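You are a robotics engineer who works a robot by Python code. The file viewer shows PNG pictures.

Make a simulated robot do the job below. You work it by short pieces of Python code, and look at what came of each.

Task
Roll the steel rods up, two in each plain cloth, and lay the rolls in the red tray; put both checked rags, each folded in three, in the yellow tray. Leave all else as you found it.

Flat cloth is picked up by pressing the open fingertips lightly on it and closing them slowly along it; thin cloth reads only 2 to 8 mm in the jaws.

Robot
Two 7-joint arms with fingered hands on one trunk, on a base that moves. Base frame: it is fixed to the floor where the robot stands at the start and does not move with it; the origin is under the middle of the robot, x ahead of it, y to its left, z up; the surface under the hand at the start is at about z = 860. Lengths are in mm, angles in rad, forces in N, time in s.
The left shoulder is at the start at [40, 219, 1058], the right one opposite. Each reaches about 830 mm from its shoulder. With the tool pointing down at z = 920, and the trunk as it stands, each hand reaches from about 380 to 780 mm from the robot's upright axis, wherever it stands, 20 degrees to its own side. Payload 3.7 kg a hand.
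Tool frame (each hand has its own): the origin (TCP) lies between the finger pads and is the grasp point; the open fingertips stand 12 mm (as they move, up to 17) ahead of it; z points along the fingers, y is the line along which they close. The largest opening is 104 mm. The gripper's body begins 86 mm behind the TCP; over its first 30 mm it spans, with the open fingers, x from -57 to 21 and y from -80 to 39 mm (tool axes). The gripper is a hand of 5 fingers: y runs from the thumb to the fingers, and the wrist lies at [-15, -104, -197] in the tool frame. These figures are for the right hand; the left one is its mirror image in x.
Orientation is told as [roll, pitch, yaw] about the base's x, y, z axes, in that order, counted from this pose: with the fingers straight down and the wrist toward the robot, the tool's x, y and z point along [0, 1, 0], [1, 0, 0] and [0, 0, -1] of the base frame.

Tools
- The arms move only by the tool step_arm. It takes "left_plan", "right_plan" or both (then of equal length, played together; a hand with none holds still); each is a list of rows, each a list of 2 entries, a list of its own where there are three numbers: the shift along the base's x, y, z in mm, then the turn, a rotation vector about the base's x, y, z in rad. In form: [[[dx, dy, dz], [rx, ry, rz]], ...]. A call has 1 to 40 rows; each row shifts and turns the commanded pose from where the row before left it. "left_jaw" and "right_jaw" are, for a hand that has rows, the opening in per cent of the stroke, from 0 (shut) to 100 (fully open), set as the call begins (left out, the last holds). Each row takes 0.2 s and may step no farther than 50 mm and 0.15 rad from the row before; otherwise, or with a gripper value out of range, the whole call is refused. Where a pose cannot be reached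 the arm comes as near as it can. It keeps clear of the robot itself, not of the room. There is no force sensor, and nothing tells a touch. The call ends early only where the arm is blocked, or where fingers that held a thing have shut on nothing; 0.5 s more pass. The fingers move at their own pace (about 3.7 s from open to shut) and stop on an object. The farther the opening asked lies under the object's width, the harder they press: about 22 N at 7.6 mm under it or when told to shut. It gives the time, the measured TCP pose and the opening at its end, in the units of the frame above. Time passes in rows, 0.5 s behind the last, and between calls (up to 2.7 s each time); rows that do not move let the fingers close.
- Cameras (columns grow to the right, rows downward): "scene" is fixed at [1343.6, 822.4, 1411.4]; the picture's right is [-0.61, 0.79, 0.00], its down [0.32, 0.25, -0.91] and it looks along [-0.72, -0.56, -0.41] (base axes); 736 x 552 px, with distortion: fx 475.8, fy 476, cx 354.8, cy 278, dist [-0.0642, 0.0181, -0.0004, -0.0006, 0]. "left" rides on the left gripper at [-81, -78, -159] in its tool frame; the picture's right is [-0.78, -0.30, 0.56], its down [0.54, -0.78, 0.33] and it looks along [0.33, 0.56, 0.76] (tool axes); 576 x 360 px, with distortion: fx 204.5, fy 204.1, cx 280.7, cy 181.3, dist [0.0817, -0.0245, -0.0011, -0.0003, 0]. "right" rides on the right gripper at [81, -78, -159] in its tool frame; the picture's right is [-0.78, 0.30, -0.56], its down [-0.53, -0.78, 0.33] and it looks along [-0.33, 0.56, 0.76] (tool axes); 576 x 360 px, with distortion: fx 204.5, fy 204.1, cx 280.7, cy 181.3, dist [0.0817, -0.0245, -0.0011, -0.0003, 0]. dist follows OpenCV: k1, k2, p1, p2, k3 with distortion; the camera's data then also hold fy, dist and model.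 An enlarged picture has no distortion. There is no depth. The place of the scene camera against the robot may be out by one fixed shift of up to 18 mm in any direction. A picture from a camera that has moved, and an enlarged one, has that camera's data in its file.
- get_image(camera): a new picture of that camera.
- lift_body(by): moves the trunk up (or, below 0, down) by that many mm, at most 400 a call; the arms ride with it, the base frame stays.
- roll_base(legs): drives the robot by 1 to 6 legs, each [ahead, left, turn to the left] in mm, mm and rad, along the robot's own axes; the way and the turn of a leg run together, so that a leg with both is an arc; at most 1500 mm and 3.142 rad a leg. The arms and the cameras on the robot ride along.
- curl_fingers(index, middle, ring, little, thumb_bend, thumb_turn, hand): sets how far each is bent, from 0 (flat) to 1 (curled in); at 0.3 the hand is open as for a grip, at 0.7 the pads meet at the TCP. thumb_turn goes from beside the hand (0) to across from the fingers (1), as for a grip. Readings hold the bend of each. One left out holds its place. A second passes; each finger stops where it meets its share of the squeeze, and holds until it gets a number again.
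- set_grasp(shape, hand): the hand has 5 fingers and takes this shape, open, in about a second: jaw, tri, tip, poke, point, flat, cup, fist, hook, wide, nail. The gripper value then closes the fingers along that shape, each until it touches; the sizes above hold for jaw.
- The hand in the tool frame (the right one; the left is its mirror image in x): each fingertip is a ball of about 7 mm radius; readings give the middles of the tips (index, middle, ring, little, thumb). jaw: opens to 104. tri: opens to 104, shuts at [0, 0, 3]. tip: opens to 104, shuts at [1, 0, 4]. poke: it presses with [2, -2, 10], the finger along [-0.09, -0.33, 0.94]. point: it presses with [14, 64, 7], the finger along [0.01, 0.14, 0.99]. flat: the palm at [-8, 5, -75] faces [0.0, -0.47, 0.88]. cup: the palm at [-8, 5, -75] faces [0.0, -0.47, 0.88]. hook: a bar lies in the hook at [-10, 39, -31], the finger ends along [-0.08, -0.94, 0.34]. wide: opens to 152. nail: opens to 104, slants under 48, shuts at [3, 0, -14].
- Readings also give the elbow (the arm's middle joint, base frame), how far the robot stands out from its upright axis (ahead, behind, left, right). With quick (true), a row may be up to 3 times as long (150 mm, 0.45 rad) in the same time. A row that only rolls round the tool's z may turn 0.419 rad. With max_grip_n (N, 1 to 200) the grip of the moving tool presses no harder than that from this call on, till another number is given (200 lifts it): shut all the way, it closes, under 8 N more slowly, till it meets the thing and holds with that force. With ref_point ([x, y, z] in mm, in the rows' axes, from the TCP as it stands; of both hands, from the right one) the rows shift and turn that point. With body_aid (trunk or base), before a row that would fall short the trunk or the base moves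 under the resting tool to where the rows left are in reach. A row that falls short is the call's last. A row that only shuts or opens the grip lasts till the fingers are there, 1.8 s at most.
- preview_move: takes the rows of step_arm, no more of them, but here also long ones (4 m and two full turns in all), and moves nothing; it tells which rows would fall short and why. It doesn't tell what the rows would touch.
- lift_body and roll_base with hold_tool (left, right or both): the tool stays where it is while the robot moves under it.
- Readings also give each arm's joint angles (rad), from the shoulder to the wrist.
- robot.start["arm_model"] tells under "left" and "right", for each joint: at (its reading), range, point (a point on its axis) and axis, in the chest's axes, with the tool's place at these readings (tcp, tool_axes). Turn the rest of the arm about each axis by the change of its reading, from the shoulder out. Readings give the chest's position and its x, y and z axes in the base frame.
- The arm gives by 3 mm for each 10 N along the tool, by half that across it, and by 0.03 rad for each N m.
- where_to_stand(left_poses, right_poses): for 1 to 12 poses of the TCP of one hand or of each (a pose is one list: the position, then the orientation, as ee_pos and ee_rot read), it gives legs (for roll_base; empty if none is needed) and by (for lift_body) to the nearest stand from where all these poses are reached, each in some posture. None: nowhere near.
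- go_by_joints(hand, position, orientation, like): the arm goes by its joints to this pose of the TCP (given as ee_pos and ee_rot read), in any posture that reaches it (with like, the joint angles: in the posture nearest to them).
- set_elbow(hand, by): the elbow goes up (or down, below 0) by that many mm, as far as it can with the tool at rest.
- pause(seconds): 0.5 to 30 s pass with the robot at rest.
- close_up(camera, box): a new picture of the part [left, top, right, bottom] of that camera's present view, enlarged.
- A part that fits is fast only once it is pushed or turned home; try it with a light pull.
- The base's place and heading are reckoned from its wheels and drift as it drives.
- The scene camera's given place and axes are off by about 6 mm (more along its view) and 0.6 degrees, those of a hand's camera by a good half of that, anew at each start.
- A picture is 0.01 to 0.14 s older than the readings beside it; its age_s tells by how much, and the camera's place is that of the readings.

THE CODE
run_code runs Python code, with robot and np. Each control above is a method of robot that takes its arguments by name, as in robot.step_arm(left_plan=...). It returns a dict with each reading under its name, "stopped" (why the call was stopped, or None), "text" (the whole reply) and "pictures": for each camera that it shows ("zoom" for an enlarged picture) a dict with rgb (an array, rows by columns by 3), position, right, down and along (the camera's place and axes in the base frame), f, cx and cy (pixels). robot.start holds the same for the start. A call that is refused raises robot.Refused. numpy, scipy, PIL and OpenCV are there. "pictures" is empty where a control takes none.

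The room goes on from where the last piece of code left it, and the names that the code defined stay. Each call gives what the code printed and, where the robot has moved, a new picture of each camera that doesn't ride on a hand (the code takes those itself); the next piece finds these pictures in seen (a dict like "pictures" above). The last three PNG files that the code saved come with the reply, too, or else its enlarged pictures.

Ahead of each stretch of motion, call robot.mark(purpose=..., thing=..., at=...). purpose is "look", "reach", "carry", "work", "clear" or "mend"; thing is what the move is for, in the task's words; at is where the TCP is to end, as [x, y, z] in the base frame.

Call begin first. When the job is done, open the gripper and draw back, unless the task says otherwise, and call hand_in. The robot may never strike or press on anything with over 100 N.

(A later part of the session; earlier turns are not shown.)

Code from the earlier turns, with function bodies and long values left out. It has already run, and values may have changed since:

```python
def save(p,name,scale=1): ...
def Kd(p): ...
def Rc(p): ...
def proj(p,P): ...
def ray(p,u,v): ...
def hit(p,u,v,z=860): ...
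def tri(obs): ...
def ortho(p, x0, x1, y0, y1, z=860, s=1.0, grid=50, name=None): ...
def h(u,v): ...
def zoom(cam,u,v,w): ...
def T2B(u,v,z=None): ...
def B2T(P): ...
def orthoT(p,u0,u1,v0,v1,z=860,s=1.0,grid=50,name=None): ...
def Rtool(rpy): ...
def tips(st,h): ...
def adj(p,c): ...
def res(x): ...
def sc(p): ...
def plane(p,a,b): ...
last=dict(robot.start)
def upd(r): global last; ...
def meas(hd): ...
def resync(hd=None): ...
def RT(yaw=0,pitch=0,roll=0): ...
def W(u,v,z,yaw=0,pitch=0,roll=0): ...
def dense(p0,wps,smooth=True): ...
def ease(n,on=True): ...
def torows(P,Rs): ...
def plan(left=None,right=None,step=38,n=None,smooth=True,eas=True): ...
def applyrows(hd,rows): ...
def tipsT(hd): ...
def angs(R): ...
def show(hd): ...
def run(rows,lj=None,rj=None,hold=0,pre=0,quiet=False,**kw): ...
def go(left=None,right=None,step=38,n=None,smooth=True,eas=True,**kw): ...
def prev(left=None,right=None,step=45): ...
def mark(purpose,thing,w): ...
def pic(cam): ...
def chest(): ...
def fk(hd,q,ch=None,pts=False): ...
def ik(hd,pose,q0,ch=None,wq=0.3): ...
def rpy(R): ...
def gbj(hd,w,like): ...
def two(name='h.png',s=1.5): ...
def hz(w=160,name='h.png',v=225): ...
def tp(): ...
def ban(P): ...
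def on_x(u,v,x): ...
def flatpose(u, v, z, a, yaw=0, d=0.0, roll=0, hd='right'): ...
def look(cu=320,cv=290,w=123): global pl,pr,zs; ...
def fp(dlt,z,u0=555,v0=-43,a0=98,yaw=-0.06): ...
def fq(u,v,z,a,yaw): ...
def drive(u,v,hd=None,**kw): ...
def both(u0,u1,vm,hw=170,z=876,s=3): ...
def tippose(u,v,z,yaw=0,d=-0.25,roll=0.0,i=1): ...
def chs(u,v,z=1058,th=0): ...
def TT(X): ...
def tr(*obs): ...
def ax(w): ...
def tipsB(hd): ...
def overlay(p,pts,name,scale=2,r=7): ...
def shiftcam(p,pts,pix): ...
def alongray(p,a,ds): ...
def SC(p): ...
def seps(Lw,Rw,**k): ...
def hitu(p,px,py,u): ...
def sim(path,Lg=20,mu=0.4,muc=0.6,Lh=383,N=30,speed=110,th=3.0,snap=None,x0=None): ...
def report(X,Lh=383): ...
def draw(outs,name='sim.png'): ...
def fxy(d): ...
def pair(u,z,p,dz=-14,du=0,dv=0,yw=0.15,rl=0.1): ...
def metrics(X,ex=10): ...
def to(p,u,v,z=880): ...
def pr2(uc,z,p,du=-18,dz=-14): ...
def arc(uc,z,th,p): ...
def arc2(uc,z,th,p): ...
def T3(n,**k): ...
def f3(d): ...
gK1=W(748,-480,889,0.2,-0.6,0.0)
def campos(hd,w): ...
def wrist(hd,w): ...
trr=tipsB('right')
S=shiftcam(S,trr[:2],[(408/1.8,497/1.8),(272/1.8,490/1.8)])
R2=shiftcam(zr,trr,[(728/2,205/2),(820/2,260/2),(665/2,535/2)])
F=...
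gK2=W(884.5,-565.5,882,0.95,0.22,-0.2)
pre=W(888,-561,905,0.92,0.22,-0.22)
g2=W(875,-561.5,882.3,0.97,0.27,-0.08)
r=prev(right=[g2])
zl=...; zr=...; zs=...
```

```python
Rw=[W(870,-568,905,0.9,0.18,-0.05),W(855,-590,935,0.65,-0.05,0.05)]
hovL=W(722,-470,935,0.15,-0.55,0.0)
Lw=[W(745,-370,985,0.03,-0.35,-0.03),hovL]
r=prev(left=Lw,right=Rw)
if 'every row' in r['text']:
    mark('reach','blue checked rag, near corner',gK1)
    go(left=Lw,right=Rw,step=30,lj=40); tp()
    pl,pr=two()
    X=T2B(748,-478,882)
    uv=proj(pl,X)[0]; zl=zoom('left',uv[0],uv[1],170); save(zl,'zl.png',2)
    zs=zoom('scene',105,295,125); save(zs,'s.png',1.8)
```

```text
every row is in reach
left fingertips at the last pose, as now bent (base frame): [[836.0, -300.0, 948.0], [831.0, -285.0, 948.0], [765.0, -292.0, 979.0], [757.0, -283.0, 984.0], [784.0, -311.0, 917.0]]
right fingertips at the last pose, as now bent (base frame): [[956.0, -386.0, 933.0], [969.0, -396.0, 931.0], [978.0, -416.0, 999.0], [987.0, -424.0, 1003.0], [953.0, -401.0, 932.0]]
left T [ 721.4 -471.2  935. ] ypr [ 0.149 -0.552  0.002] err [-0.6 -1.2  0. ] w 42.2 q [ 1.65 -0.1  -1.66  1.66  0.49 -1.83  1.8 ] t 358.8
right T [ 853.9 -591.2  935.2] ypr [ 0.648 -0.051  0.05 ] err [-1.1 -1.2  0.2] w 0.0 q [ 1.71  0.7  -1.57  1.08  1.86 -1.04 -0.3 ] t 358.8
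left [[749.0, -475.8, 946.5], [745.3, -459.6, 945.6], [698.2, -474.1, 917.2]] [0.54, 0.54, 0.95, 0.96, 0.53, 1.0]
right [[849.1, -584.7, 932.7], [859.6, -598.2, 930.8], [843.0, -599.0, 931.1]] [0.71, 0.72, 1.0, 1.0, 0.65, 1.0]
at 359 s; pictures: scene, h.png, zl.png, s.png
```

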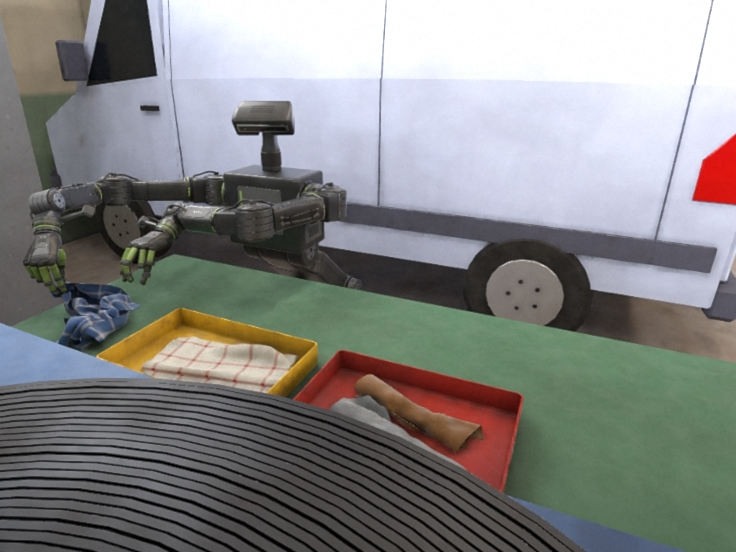

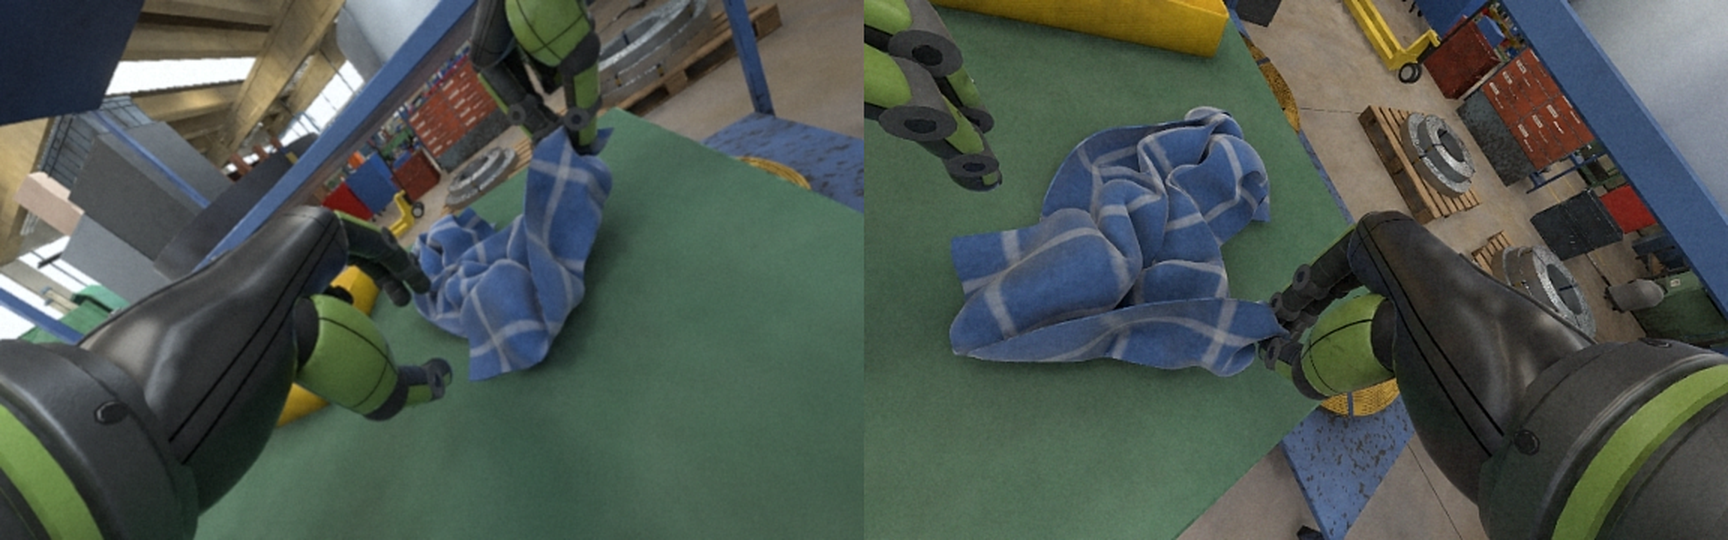

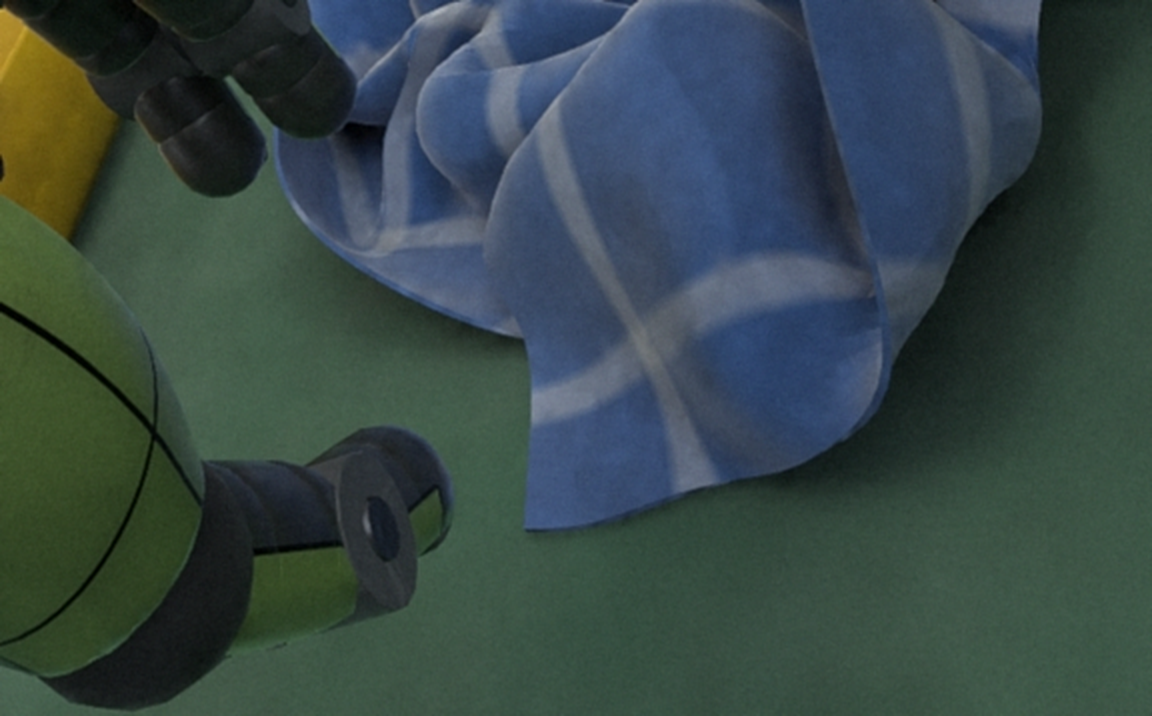

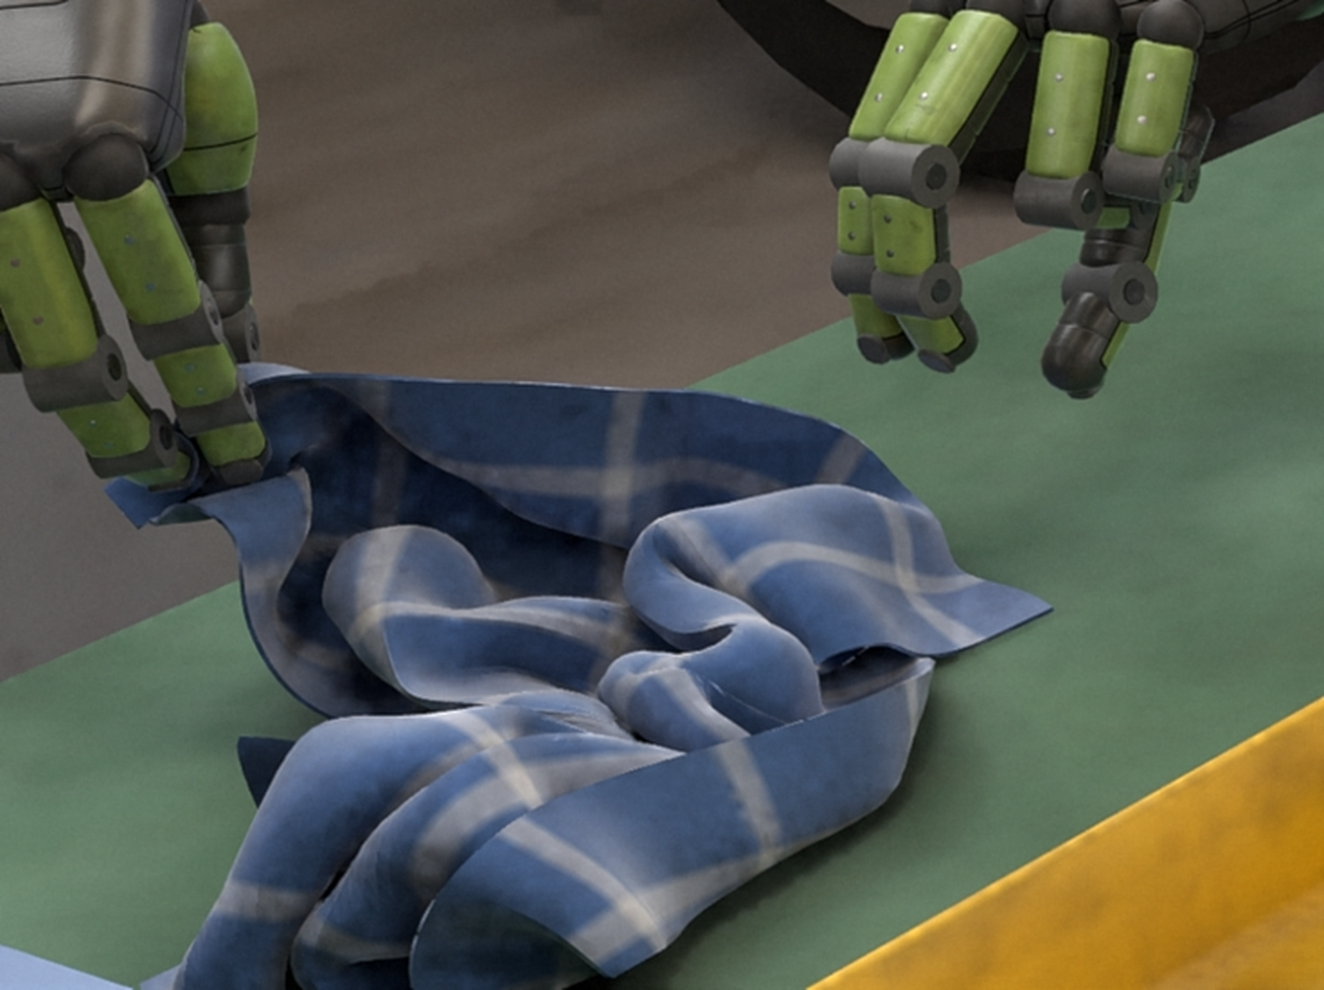

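```python
import inspect
print(tp())
```

```text
left [[749.0, -475.8, 946.5], [745.3, -459.6, 945.6], [698.2, -474.1, 917.2]] [0.54, 0.54, 0.95, 0.96, 0.53, 1.0]
right [[849.1, -584.7, 932.7], [859.6, -598.2, 930.8], [843.0, -599.0, 931.1]] [0.71, 0.72, 1.0, 1.0, 0.65, 1.0]
None
at 359 s; pictures: none, as the robot has not moved
```

```python
pl=pic('left'); ps=pic('scene')
save(pl,'a.png',2)
save(zl,'b.png',2); save(zs,'c.png',1.8)
print(zl['rgb'].shape, zs['rgb'].shape)
```

```text
(358, 576, 3) (550, 736, 3)
at 359 s; pictures: a.png, b.png, c.png
```

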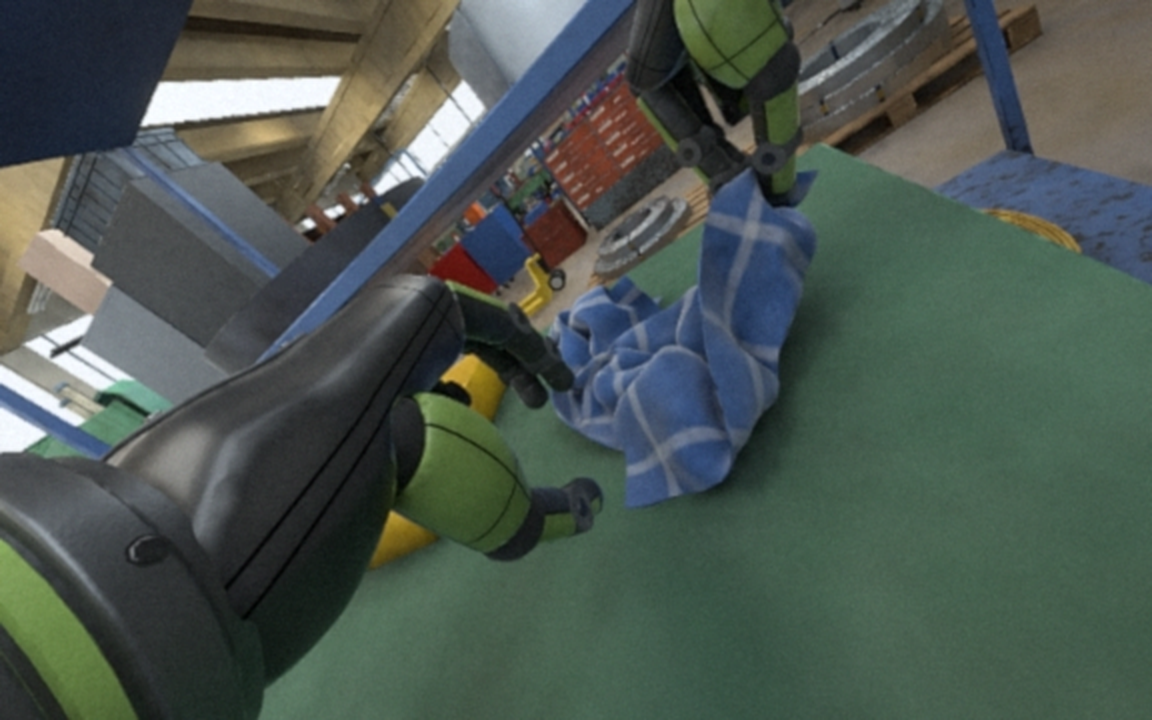

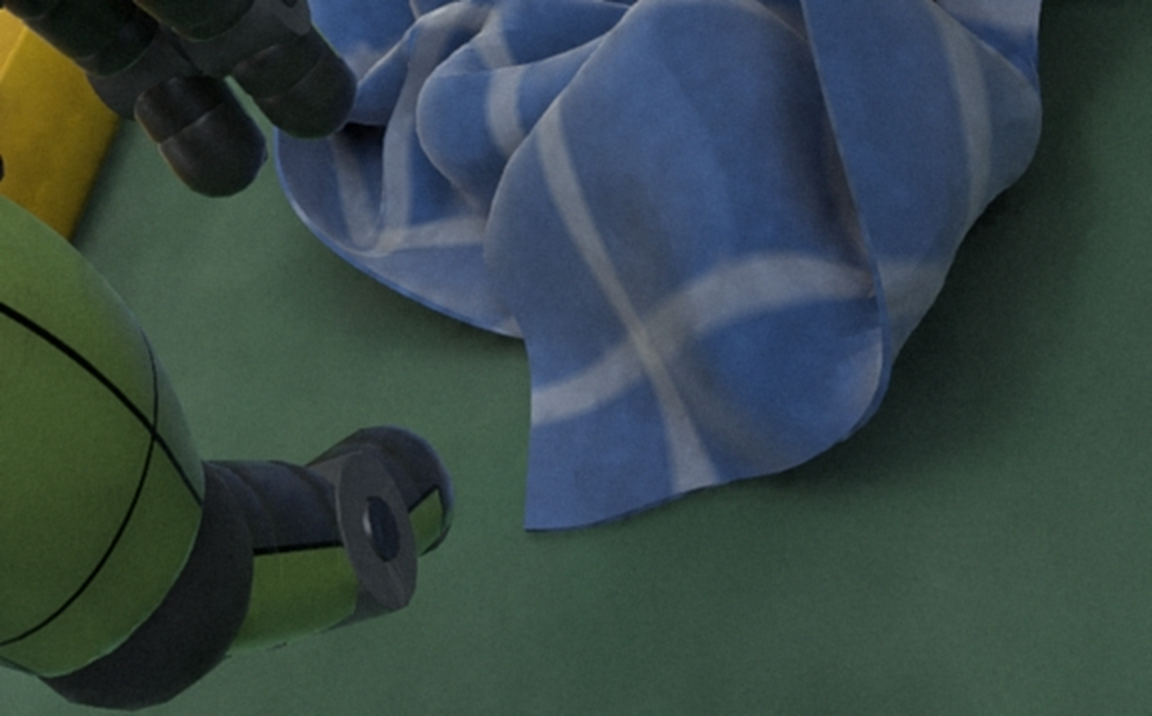

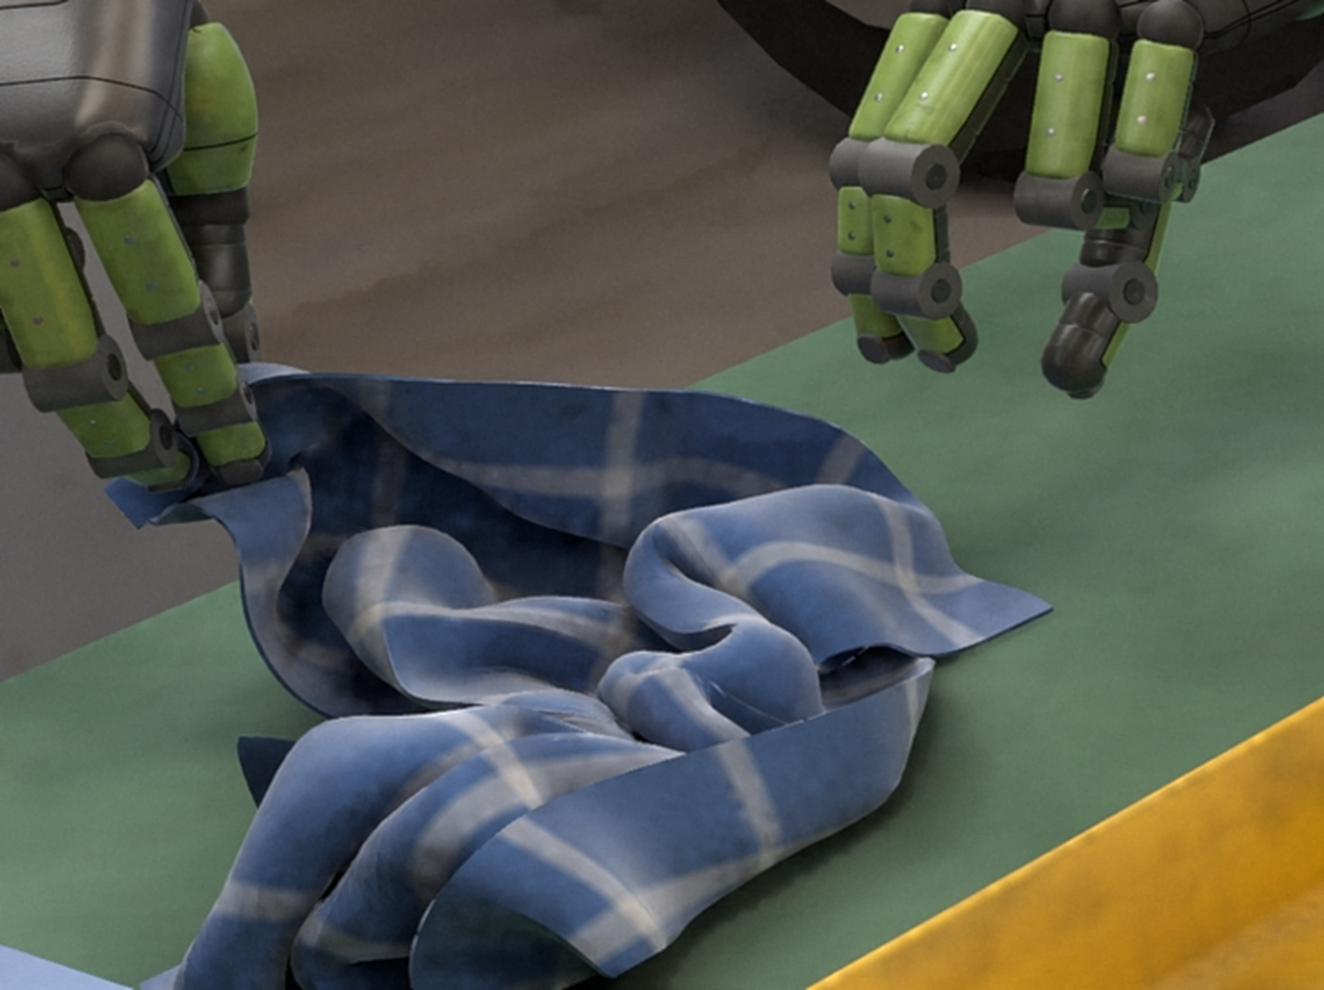

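```python
S=lambda x,y,s:((x-(s-1)/2)/s,(y-(s-1)/2)/s)
zs2=sc(zs) if not np.allclose(zs['position'],ps['position']) else zs
tl=tipsB('left'); trr=tipsB('right')
q=shiftcam(zs2,[tl[2],tl[0],tl[1]],[S(1072,362,1.8),S(885,335,1.8),S(945,342,1.8)])
overlay(q,tl+trr,'a.png',1.8); overlay(zl,tl,'b.png',2)
for nm,a,b in [('tip',(526,529),(1053,607)),('cross',(645,340),(908,588)),('side1',(532,405),(962,645)),('hem1',(697,487),(972,578)),('hem2?',(880,280),(850,440))]:
    print(nm,tr((zl,*S(*a,2)),(q,*S(*b,1.8))), tr((zl,*S(*a,2)),(zs2,*S(*b,1.8))))
```

```text
shift [ 2.2 -3.6  3.6] [ 0.6  2.3 -0.1 -1.7 -0.4 -0.5 -0.4]
tip (array([ 733.8, -455.7,  867.2]), array([0.9, 0.9])) (array([ 734.1, -452.6,  864.6]), array([3.2, 3.2]))
cross (array([ 753.6, -484.2,  875.9]), array([2., 2.])) (array([ 753.6, -481.7,  873.6]), array([4.6, 4.6]))
side1 (array([ 759.9, -457.1,  868.1]), array([0.1, 0.1])) (array([ 760.1, -454.2,  865.7]), array([2.5, 2.5]))
hem1 (array([ 730.5, -487.6,  867.4]), array([0.5, 0.5])) (array([ 730.6, -485. ,  864.8]), array([2.9, 2.9]))
hem2? (array([ 725.4, -531. ,  896.5]), array([1.1, 1.1])) (array([ 725. , -528.9,  894.2]), array([3.7, 3.7]))
at 359 s; pictures: a.png, b.png
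```

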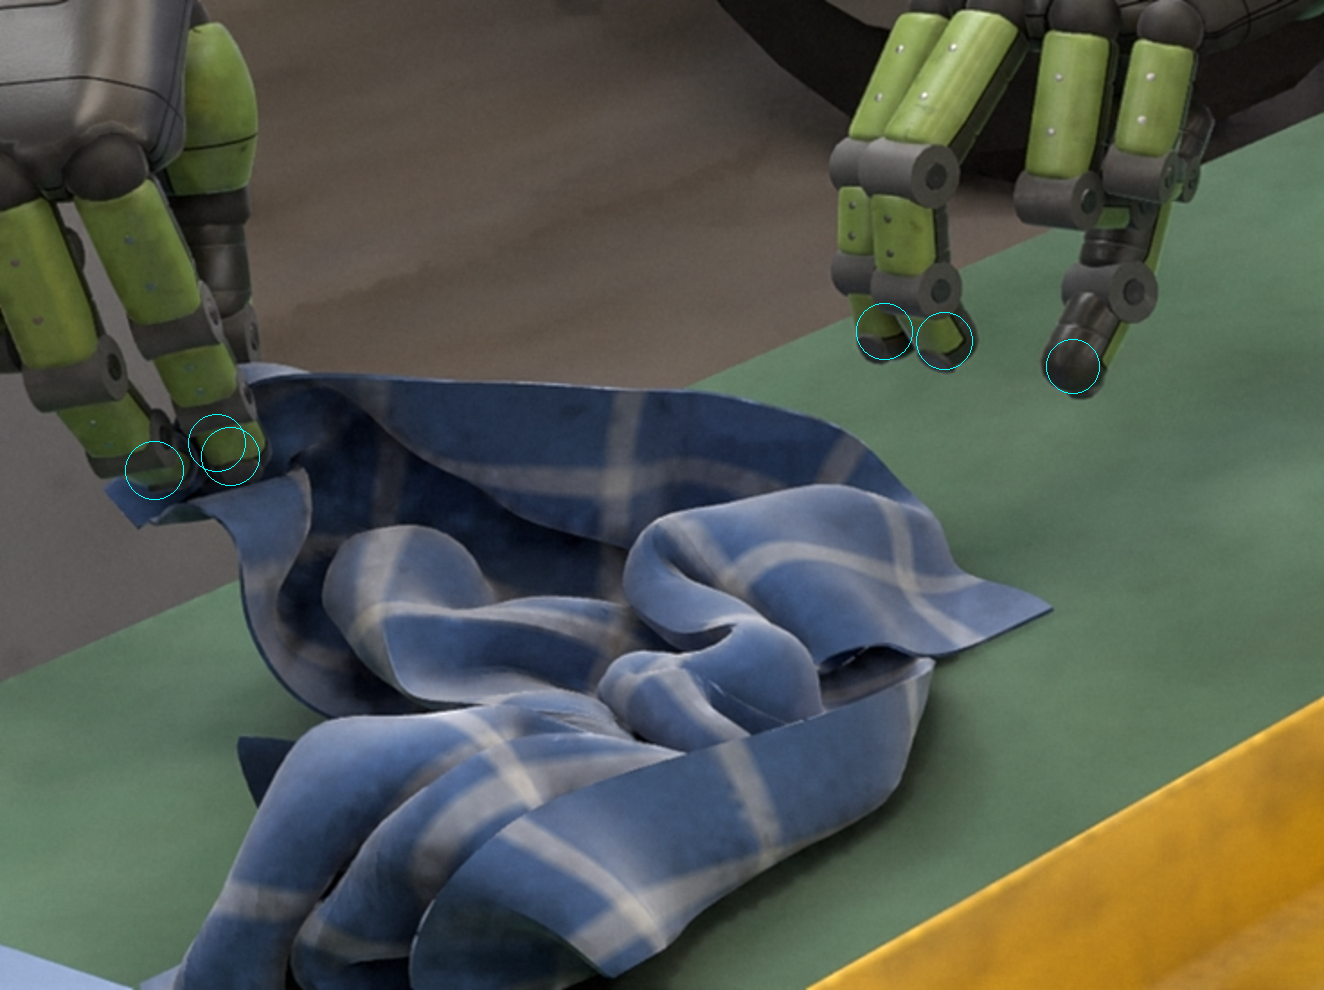

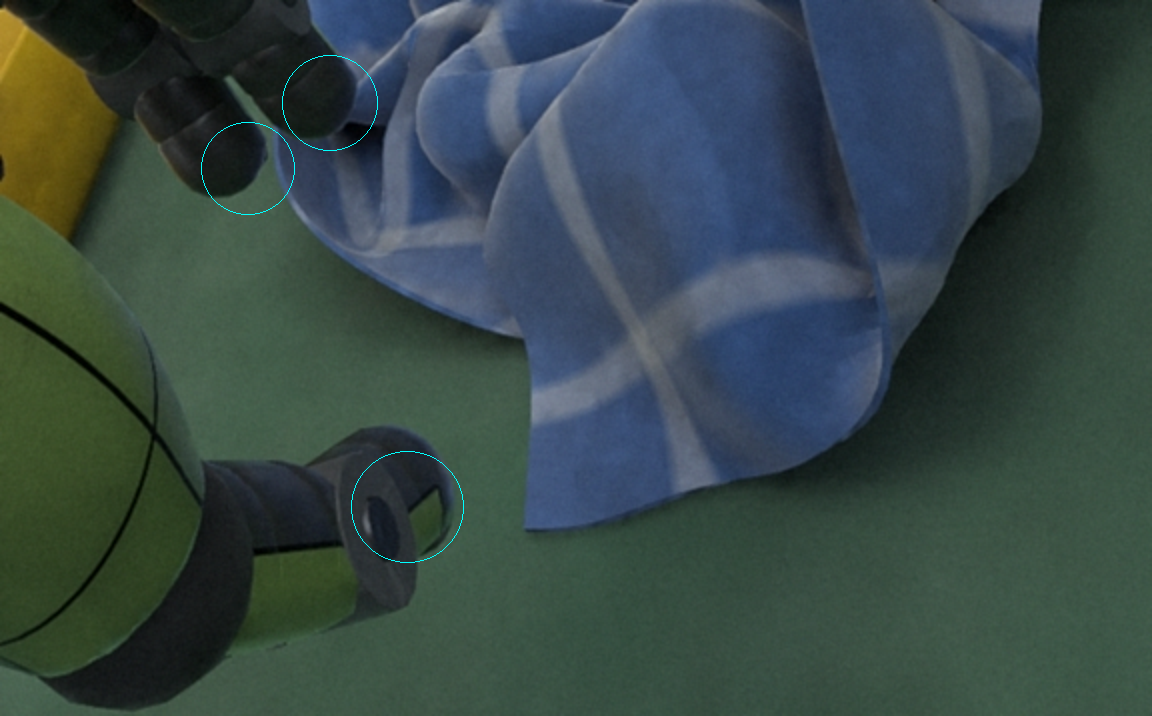

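```python
ql=shiftcam(zl,[tl[2],tl[0],tl[1]],[S(392,492,2),S(303,85,2),S(215,146,2)])
for nm,a,b in [('tip',(526,529),(1053,607)),('cross',(645,340),(908,588)),('side1',(532,405),(962,645)),('hem1',(697,487),(972,578)),('hem2?',(880,280),(850,440)),('Btop',(570,200),(790,550)),('B2',(545,125),(735,585)),('Atop',(770,268),(893,505))]:
    print(nm,tr((ql,*S(*a,2)),(q,*S(*b,1.8))))
gK1=W(757,-476,876,-0.75,0,0)
pK1=W(755,-474,905,-0.7,-0.05,0)
r=prev(left=[pK1,gK1])
print(last['left_joints'] if 'left_joints' in last else [k for k in last])
```

```text
shift [ 3.6  1.9 -6.8] [-4.6  1.3  1.8 -2.5  3.7  1.   0.3]
tip (array([ 732.2, -457.8,  866. ]), array([0.9, 0.9]))
cross (array([ 751.7, -485.8,  874.6]), array([1.4, 1.4]))
side1 (array([ 757.9, -459.3,  866.7]), array([0.2, 0.2]))
hem1 (array([ 729.1, -489. ,  866.4]), array([0.2, 0.2]))
hem2? (array([ 723.9, -531.5,  895.5]), array([0., 0.]))
Btop (array([ 774.6, -486.7,  893.8]), array([4.4, 4.4]))
B2 (array([ 796. , -481.5,  894.9]), array([3.4, 3.4]))
Atop (array([ 736.4, -511.7,  887.6]), array([5.6, 5.6]))
every row is in reach
left fingertips at the last pose, as now bent (base frame): [[862.0, -323.0, 872.0], [871.0, -308.0, 872.0], [849.0, -275.0, 931.0], [854.0, -265.0, 937.0], [817.0, -286.0, 873.0]]
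['stopped', 'text', 'clock', 'left_ee_pos', 'left_ee_rot', 'left_grip_width', 'left_shape', 'left_bend', 'left_fingertips', 'left_joint angles', 'left_elbow', 'right_ee_pos', 'right_ee_rot', 'right_grip_width', 'right_shape', 'right_bend', 'right_fingertips', 'right_joint angles', 'right_elbow', 'trunk travel left (down, up)', 'robot x, y, heading', 'stands out', 'chest position', 'chest axes', 'pictures', 'arm_model', "right joints allow a turn about the tool's z of", "left joints allow a turn about the tool's z of", 'stopped in row 8 (right hand)']
at 359 s; pictures: scene
```

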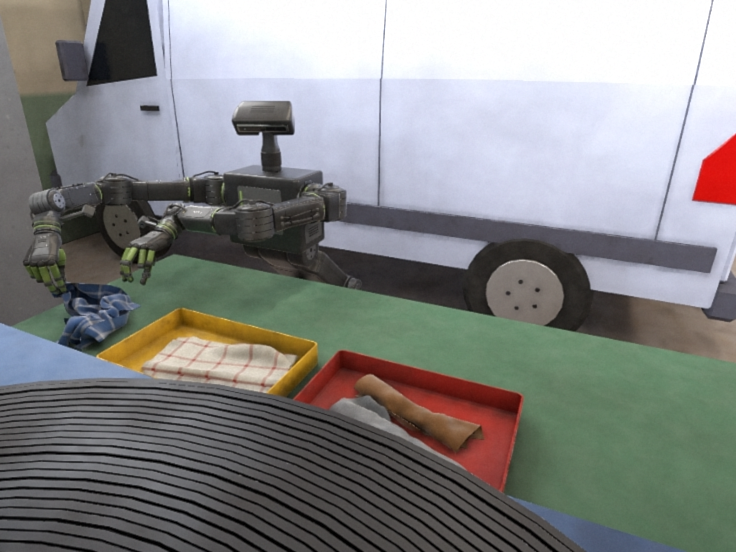

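```python
gK1=W(755,-478,876,-0.75,0,0)
mark('reach','blue checked rag, second corner',gK1)
go(left=[W(748,-475,918,-0.5,-0.15,0),W(755,-478,888,-0.75,0,0)],step=25,lj=34)
tp()
zl=zoom('left',320,215,150); zs=sc(zoom('scene',112,295,110))
overlay(zl,tipsB('left'),'a.png',2); overlay(zs,tipsB('left'),'b.png',1.8)
```

```text
left T [ 755.  -478.5  888. ] ypr [-0.749  0.    -0.002] err [-0.  -0.5  0. ] w 36.1 q [ 1.58  0.1  -1.48  1.31  1.26 -1.08  0.52] t 362.2
left [[767.2, -501.6, 884.5], [778.8, -488.7, 883.3], [737.1, -461.3, 885.3]] [0.56, 0.56, 0.95, 0.96, 0.55, 1.0]
right [[849.6, -584.5, 933.0], [860.2, -597.9, 931.1], [843.6, -598.8, 931.4]] [0.71, 0.72, 1.0, 1.0, 0.65, 1.0]
at 362 s; pictures: scene, a.png, b.png
```

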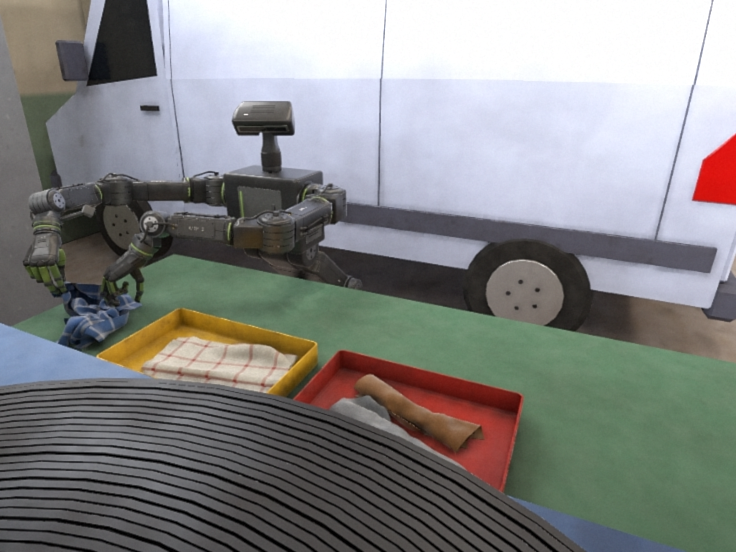

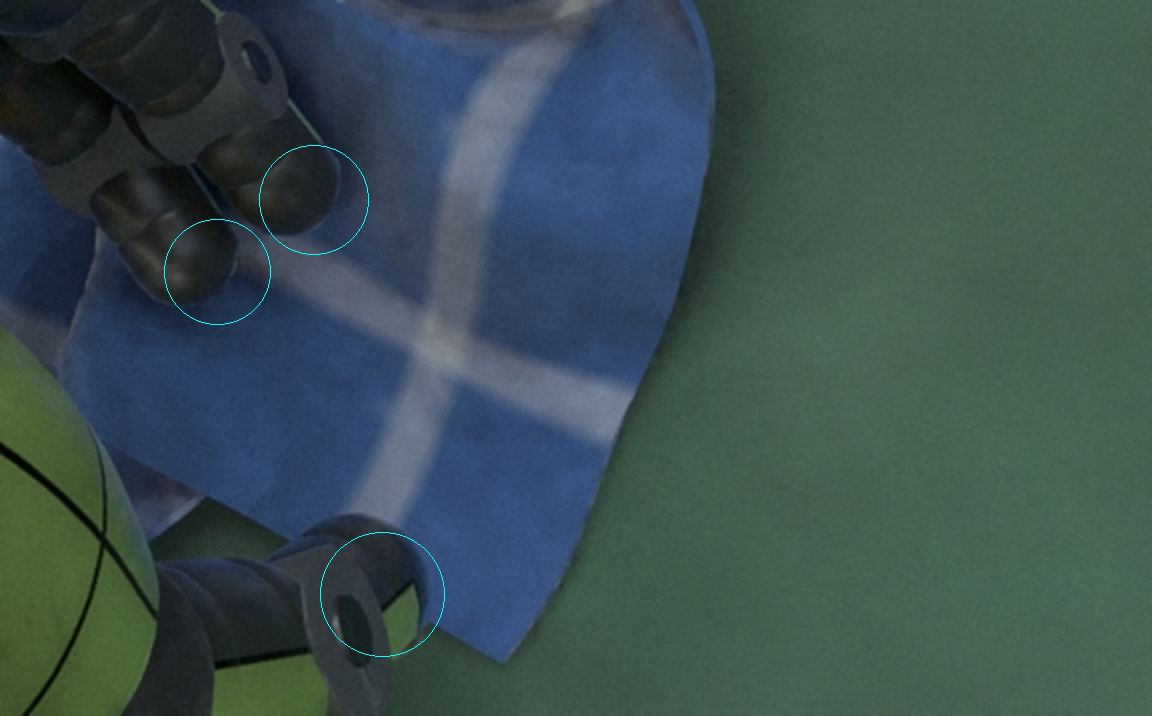

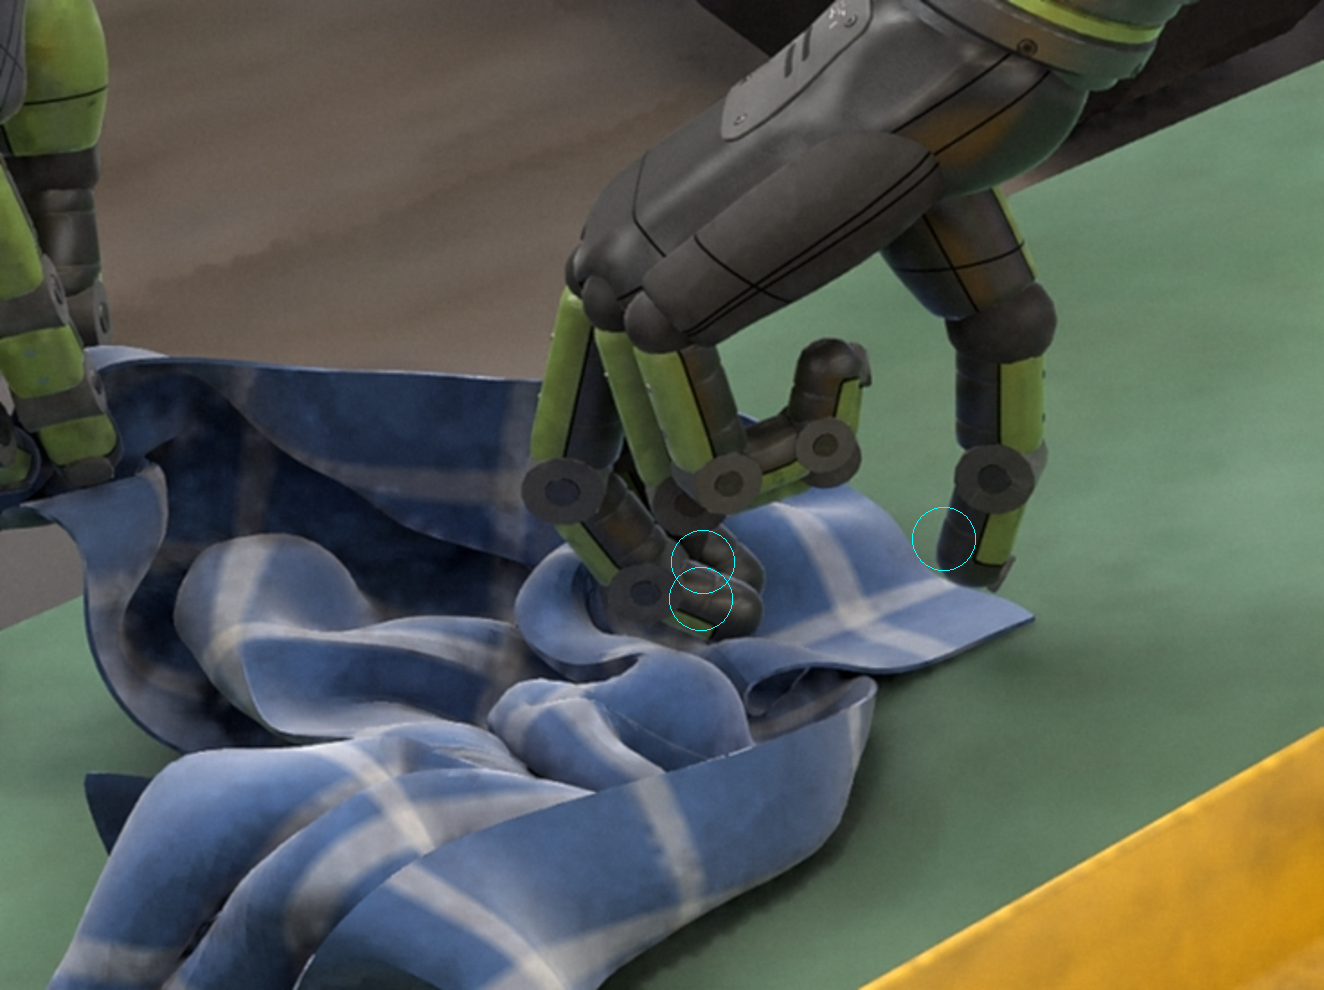

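```python
tl=tipsB('left')
q=shiftcam(zs,[tl[2],tl[0],tl[1]],[S(972,553,1.8),S(732,572,1.8),S(730,607,1.8)])
ql=shiftcam(zl,[tl[2],tl[0],tl[1]],[S(365,578,2),S(287,183,2),S(186,252,2)])
for nm,a,b in [('tip',(503,661),(1034,619)),('cross',(442,347),(855,612)),('side1',(372,528),(920,668)),('hem1',(622,415),(945,585))]:
    print(nm,tr((ql,*S(*a,2)),(q,*S(*b,1.8))))
print(TT(tl[2]))
```

```text
shift [ 2.5 -5.2  2.7] [ 0.1 -1.9 -0.1  0.3  0.   1.5 -0.2]
shift [-0.1  1.  -6.1] [-3.9  1.2  1.4 -1.9  3.1  0.5  0.3]
tip (array([ 727.6, -457.7,  864.4]), array([0., 0.]))
cross (array([ 747.9, -489.3,  868.5]), array([0.4, 0.4]))
side1 (array([ 752.5, -465.1,  861.8]), array([0.6, 0.6]))
hem1 (array([ 724. , -489.3,  864.7]), array([0.2, 0.2]))
[ 737.1 -461.3  885.3]
at 362 s; pictures: none, as the robot has not moved
```

```python
gK1=W(751.5,-479.5,876,-0.75,0,0)
mark('reach','blue checked rag, second corner',gK1)
go(left=[gK1],n=2)
run({'left':[[[0,0,0],[0,0,0]]]*2},lj=0,max_grip_n=10)
tp()
zl=zoom('left',320,215,150); zs=sc(zoom('scene',112,295,110))
save(zl,'a.png',2); save(zs,'b.png',1.8)
```

```text
left T [ 751.6 -480.9  877.9] ypr [-0.751 -0.005  0.   ] err [ 0.1 -1.4  1.9] w 36.3 q [ 1.57  0.1  -1.49  1.32  1.23 -1.07  0.54] t 363.0
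left T [ 750.9 -481.1  878.7] ypr [-0.751 -0.004  0.   ] err [-0.6 -1.6  2.7] w 0.0 q [ 1.57  0.1  -1.49  1.32  1.23 -1.07  0.54] t 365.7
left [[744.4, -489.3, 875.2], [759.9, -477.8, 874.4], [742.2, -473.0, 875.0]] [0.7, 0.71, 0.99, 1.0, 0.7, 1.0]
right [[849.5, -584.5, 933.0], [860.1, -598.0, 931.1], [843.5, -598.9, 931.4]] [0.71, 0.72, 1.0, 1.0, 0.65, 1.0]
at 366 s; pictures: scene, a.png, b.png
```

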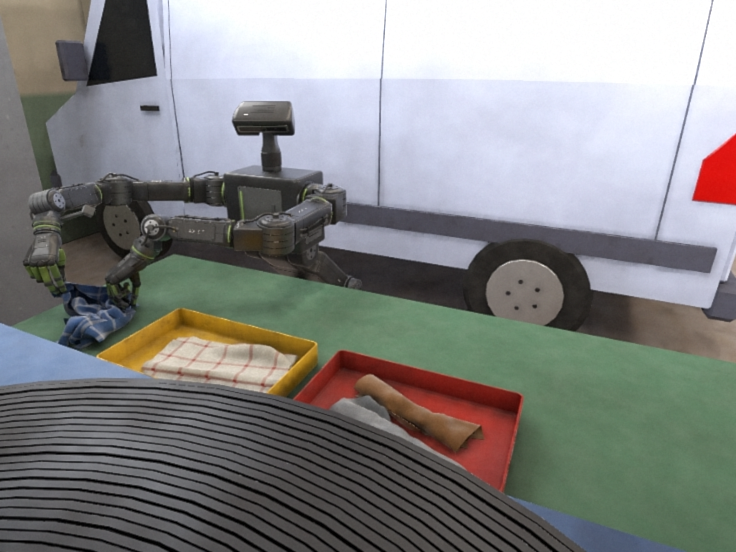

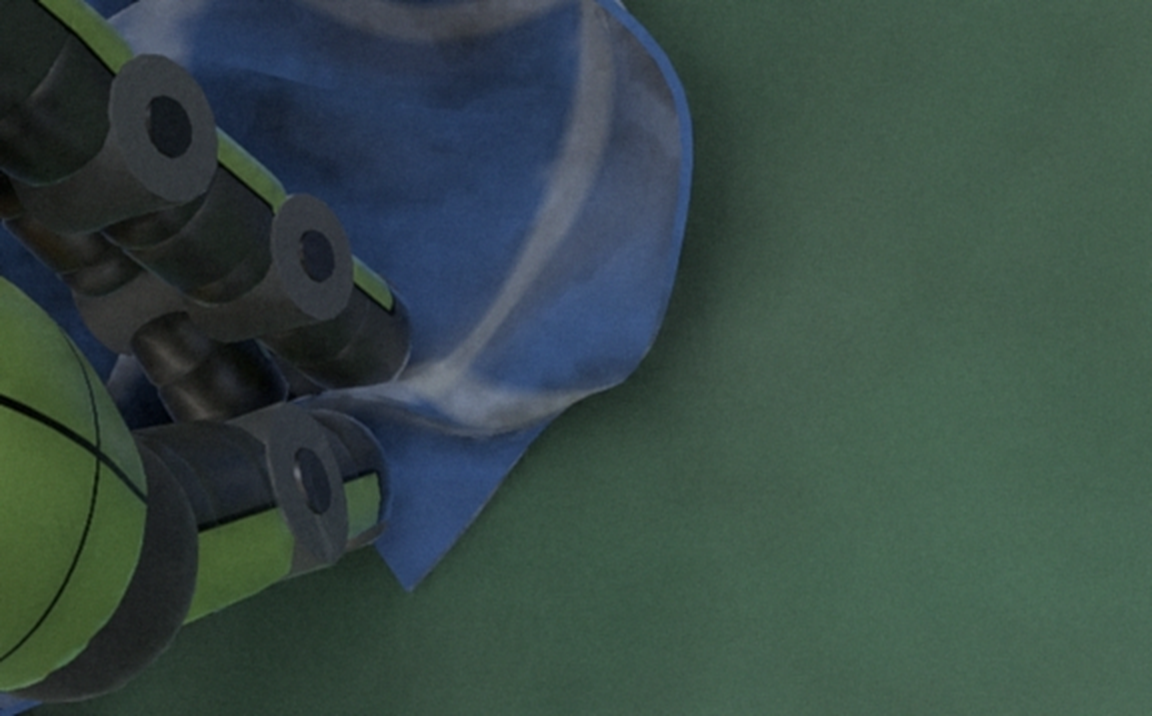

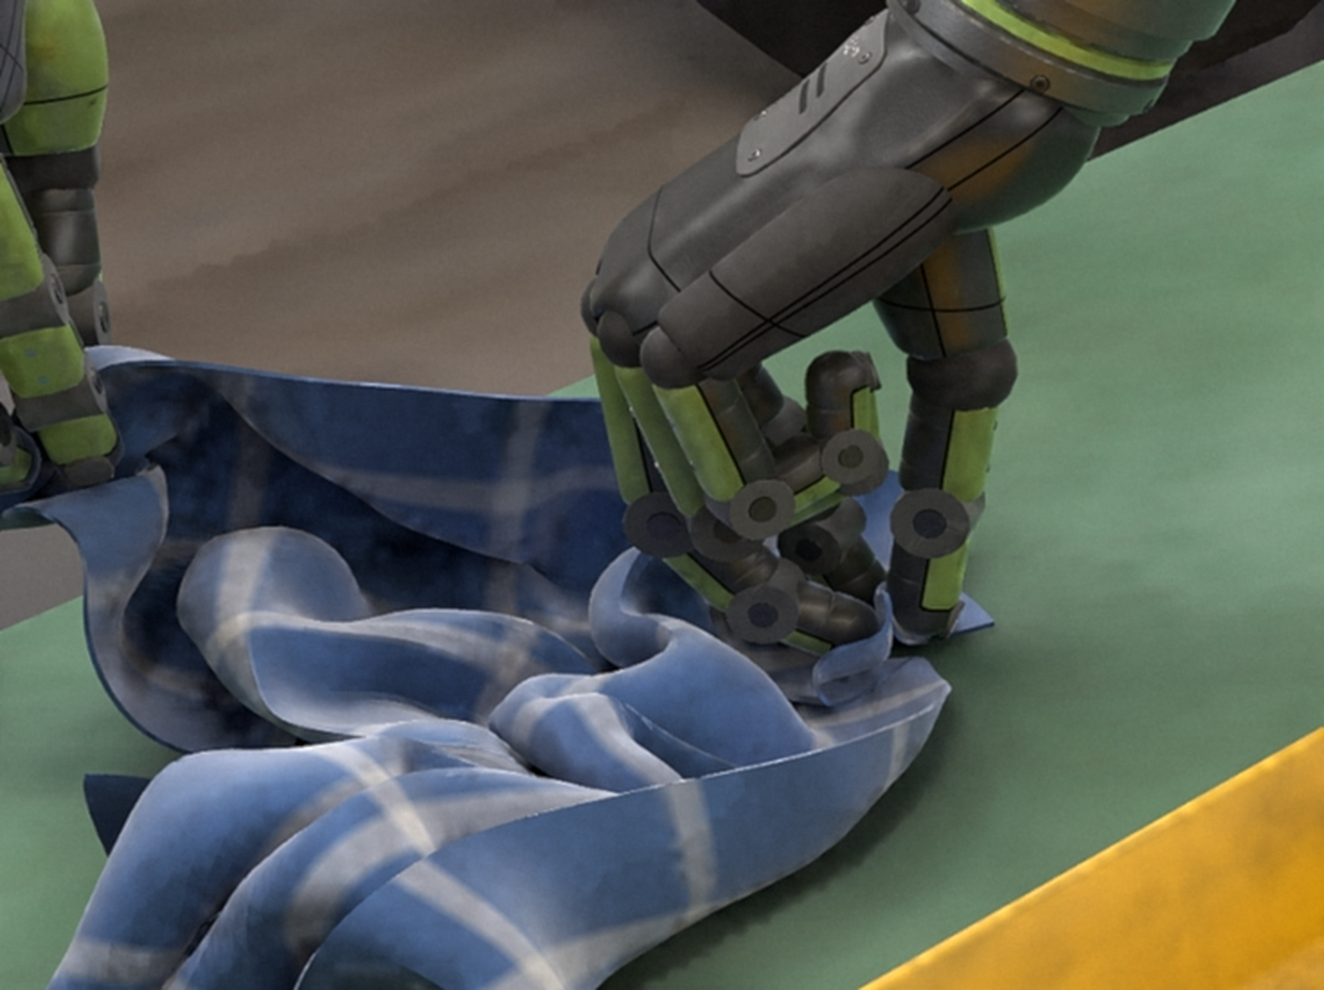

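```python
Lw=[W(753,-478,915,-0.7,-0.1,0),W(762,-460,975,-0.5,-0.3,-0.03),W(775,-435,1040,-0.3,-0.5,-0.06)]
Rw=[W(846,-596,955,0.58,-0.15,0.05),W(825,-612,995,0.45,-0.32,0.06),W(800,-628,1045,0.3,-0.5,0.08)]
print(seps(Lw,Rw,step=22))
r=prev(left=Lw,right=Rw)
if 'every row' in r['text']:
    mark('carry','blue checked rag',W(790,-530,1300))
    go(left=Lw,right=Rw,step=22)
    tp()
    zs=sc(zoom('scene',100,255,200)); save(zs,'b.png',1.6)
    save(pic('left'),'a.png',2); save(pic('right'),'c.png',2)
```

```text
[159. 155. 154. 156. 160. 165. 170. 177. 184. 191. 195.]
every row is in reach
left fingertips at the last pose, as now bent (base frame): [[853.0, -267.0, 1038.0], [858.0, -248.0, 1038.0], [819.0, -225.0, 1090.0], [816.0, -214.0, 1093.0], [843.0, -256.0, 1031.0]]
right fingertips at the last pose, as now bent (base frame): [[914.0, -432.0, 1043.0], [923.0, -446.0, 1041.0], [902.0, -483.0, 1100.0], [905.0, -496.0, 1102.0], [907.0, -445.0, 1036.0]]
left T [ 774.4 -435.5 1040.4] ypr [-0.299 -0.499 -0.061] err [-0.6 -0.5  0.4] w 0.0 q [ 1.73  0.29 -1.42  1.72  0.71 -1.23  1.26] t 368.3
right T [ 798.8 -629.2 1045.1] ypr [ 0.301 -0.497  0.084] err [-1.2 -1.2  0.1] w 0.0 q [ 1.83  1.15 -1.54  1.75  1.37 -0.71  0.46] t 368.3
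left [[773.2, -446.3, 1038.3], [782.8, -429.0, 1038.1], [766.0, -433.2, 1031.5]] [0.7, 0.71, 1.0, 1.0, 0.7, 1.0]
right [[797.3, -621.0, 1043.1], [803.7, -636.9, 1041.0], [788.8, -631.8, 1035.7]] [0.71, 0.72, 1.0, 1.0, 0.65, 1.0]
at 369 s; pictures: scene, b.png, a.png, c.png
```

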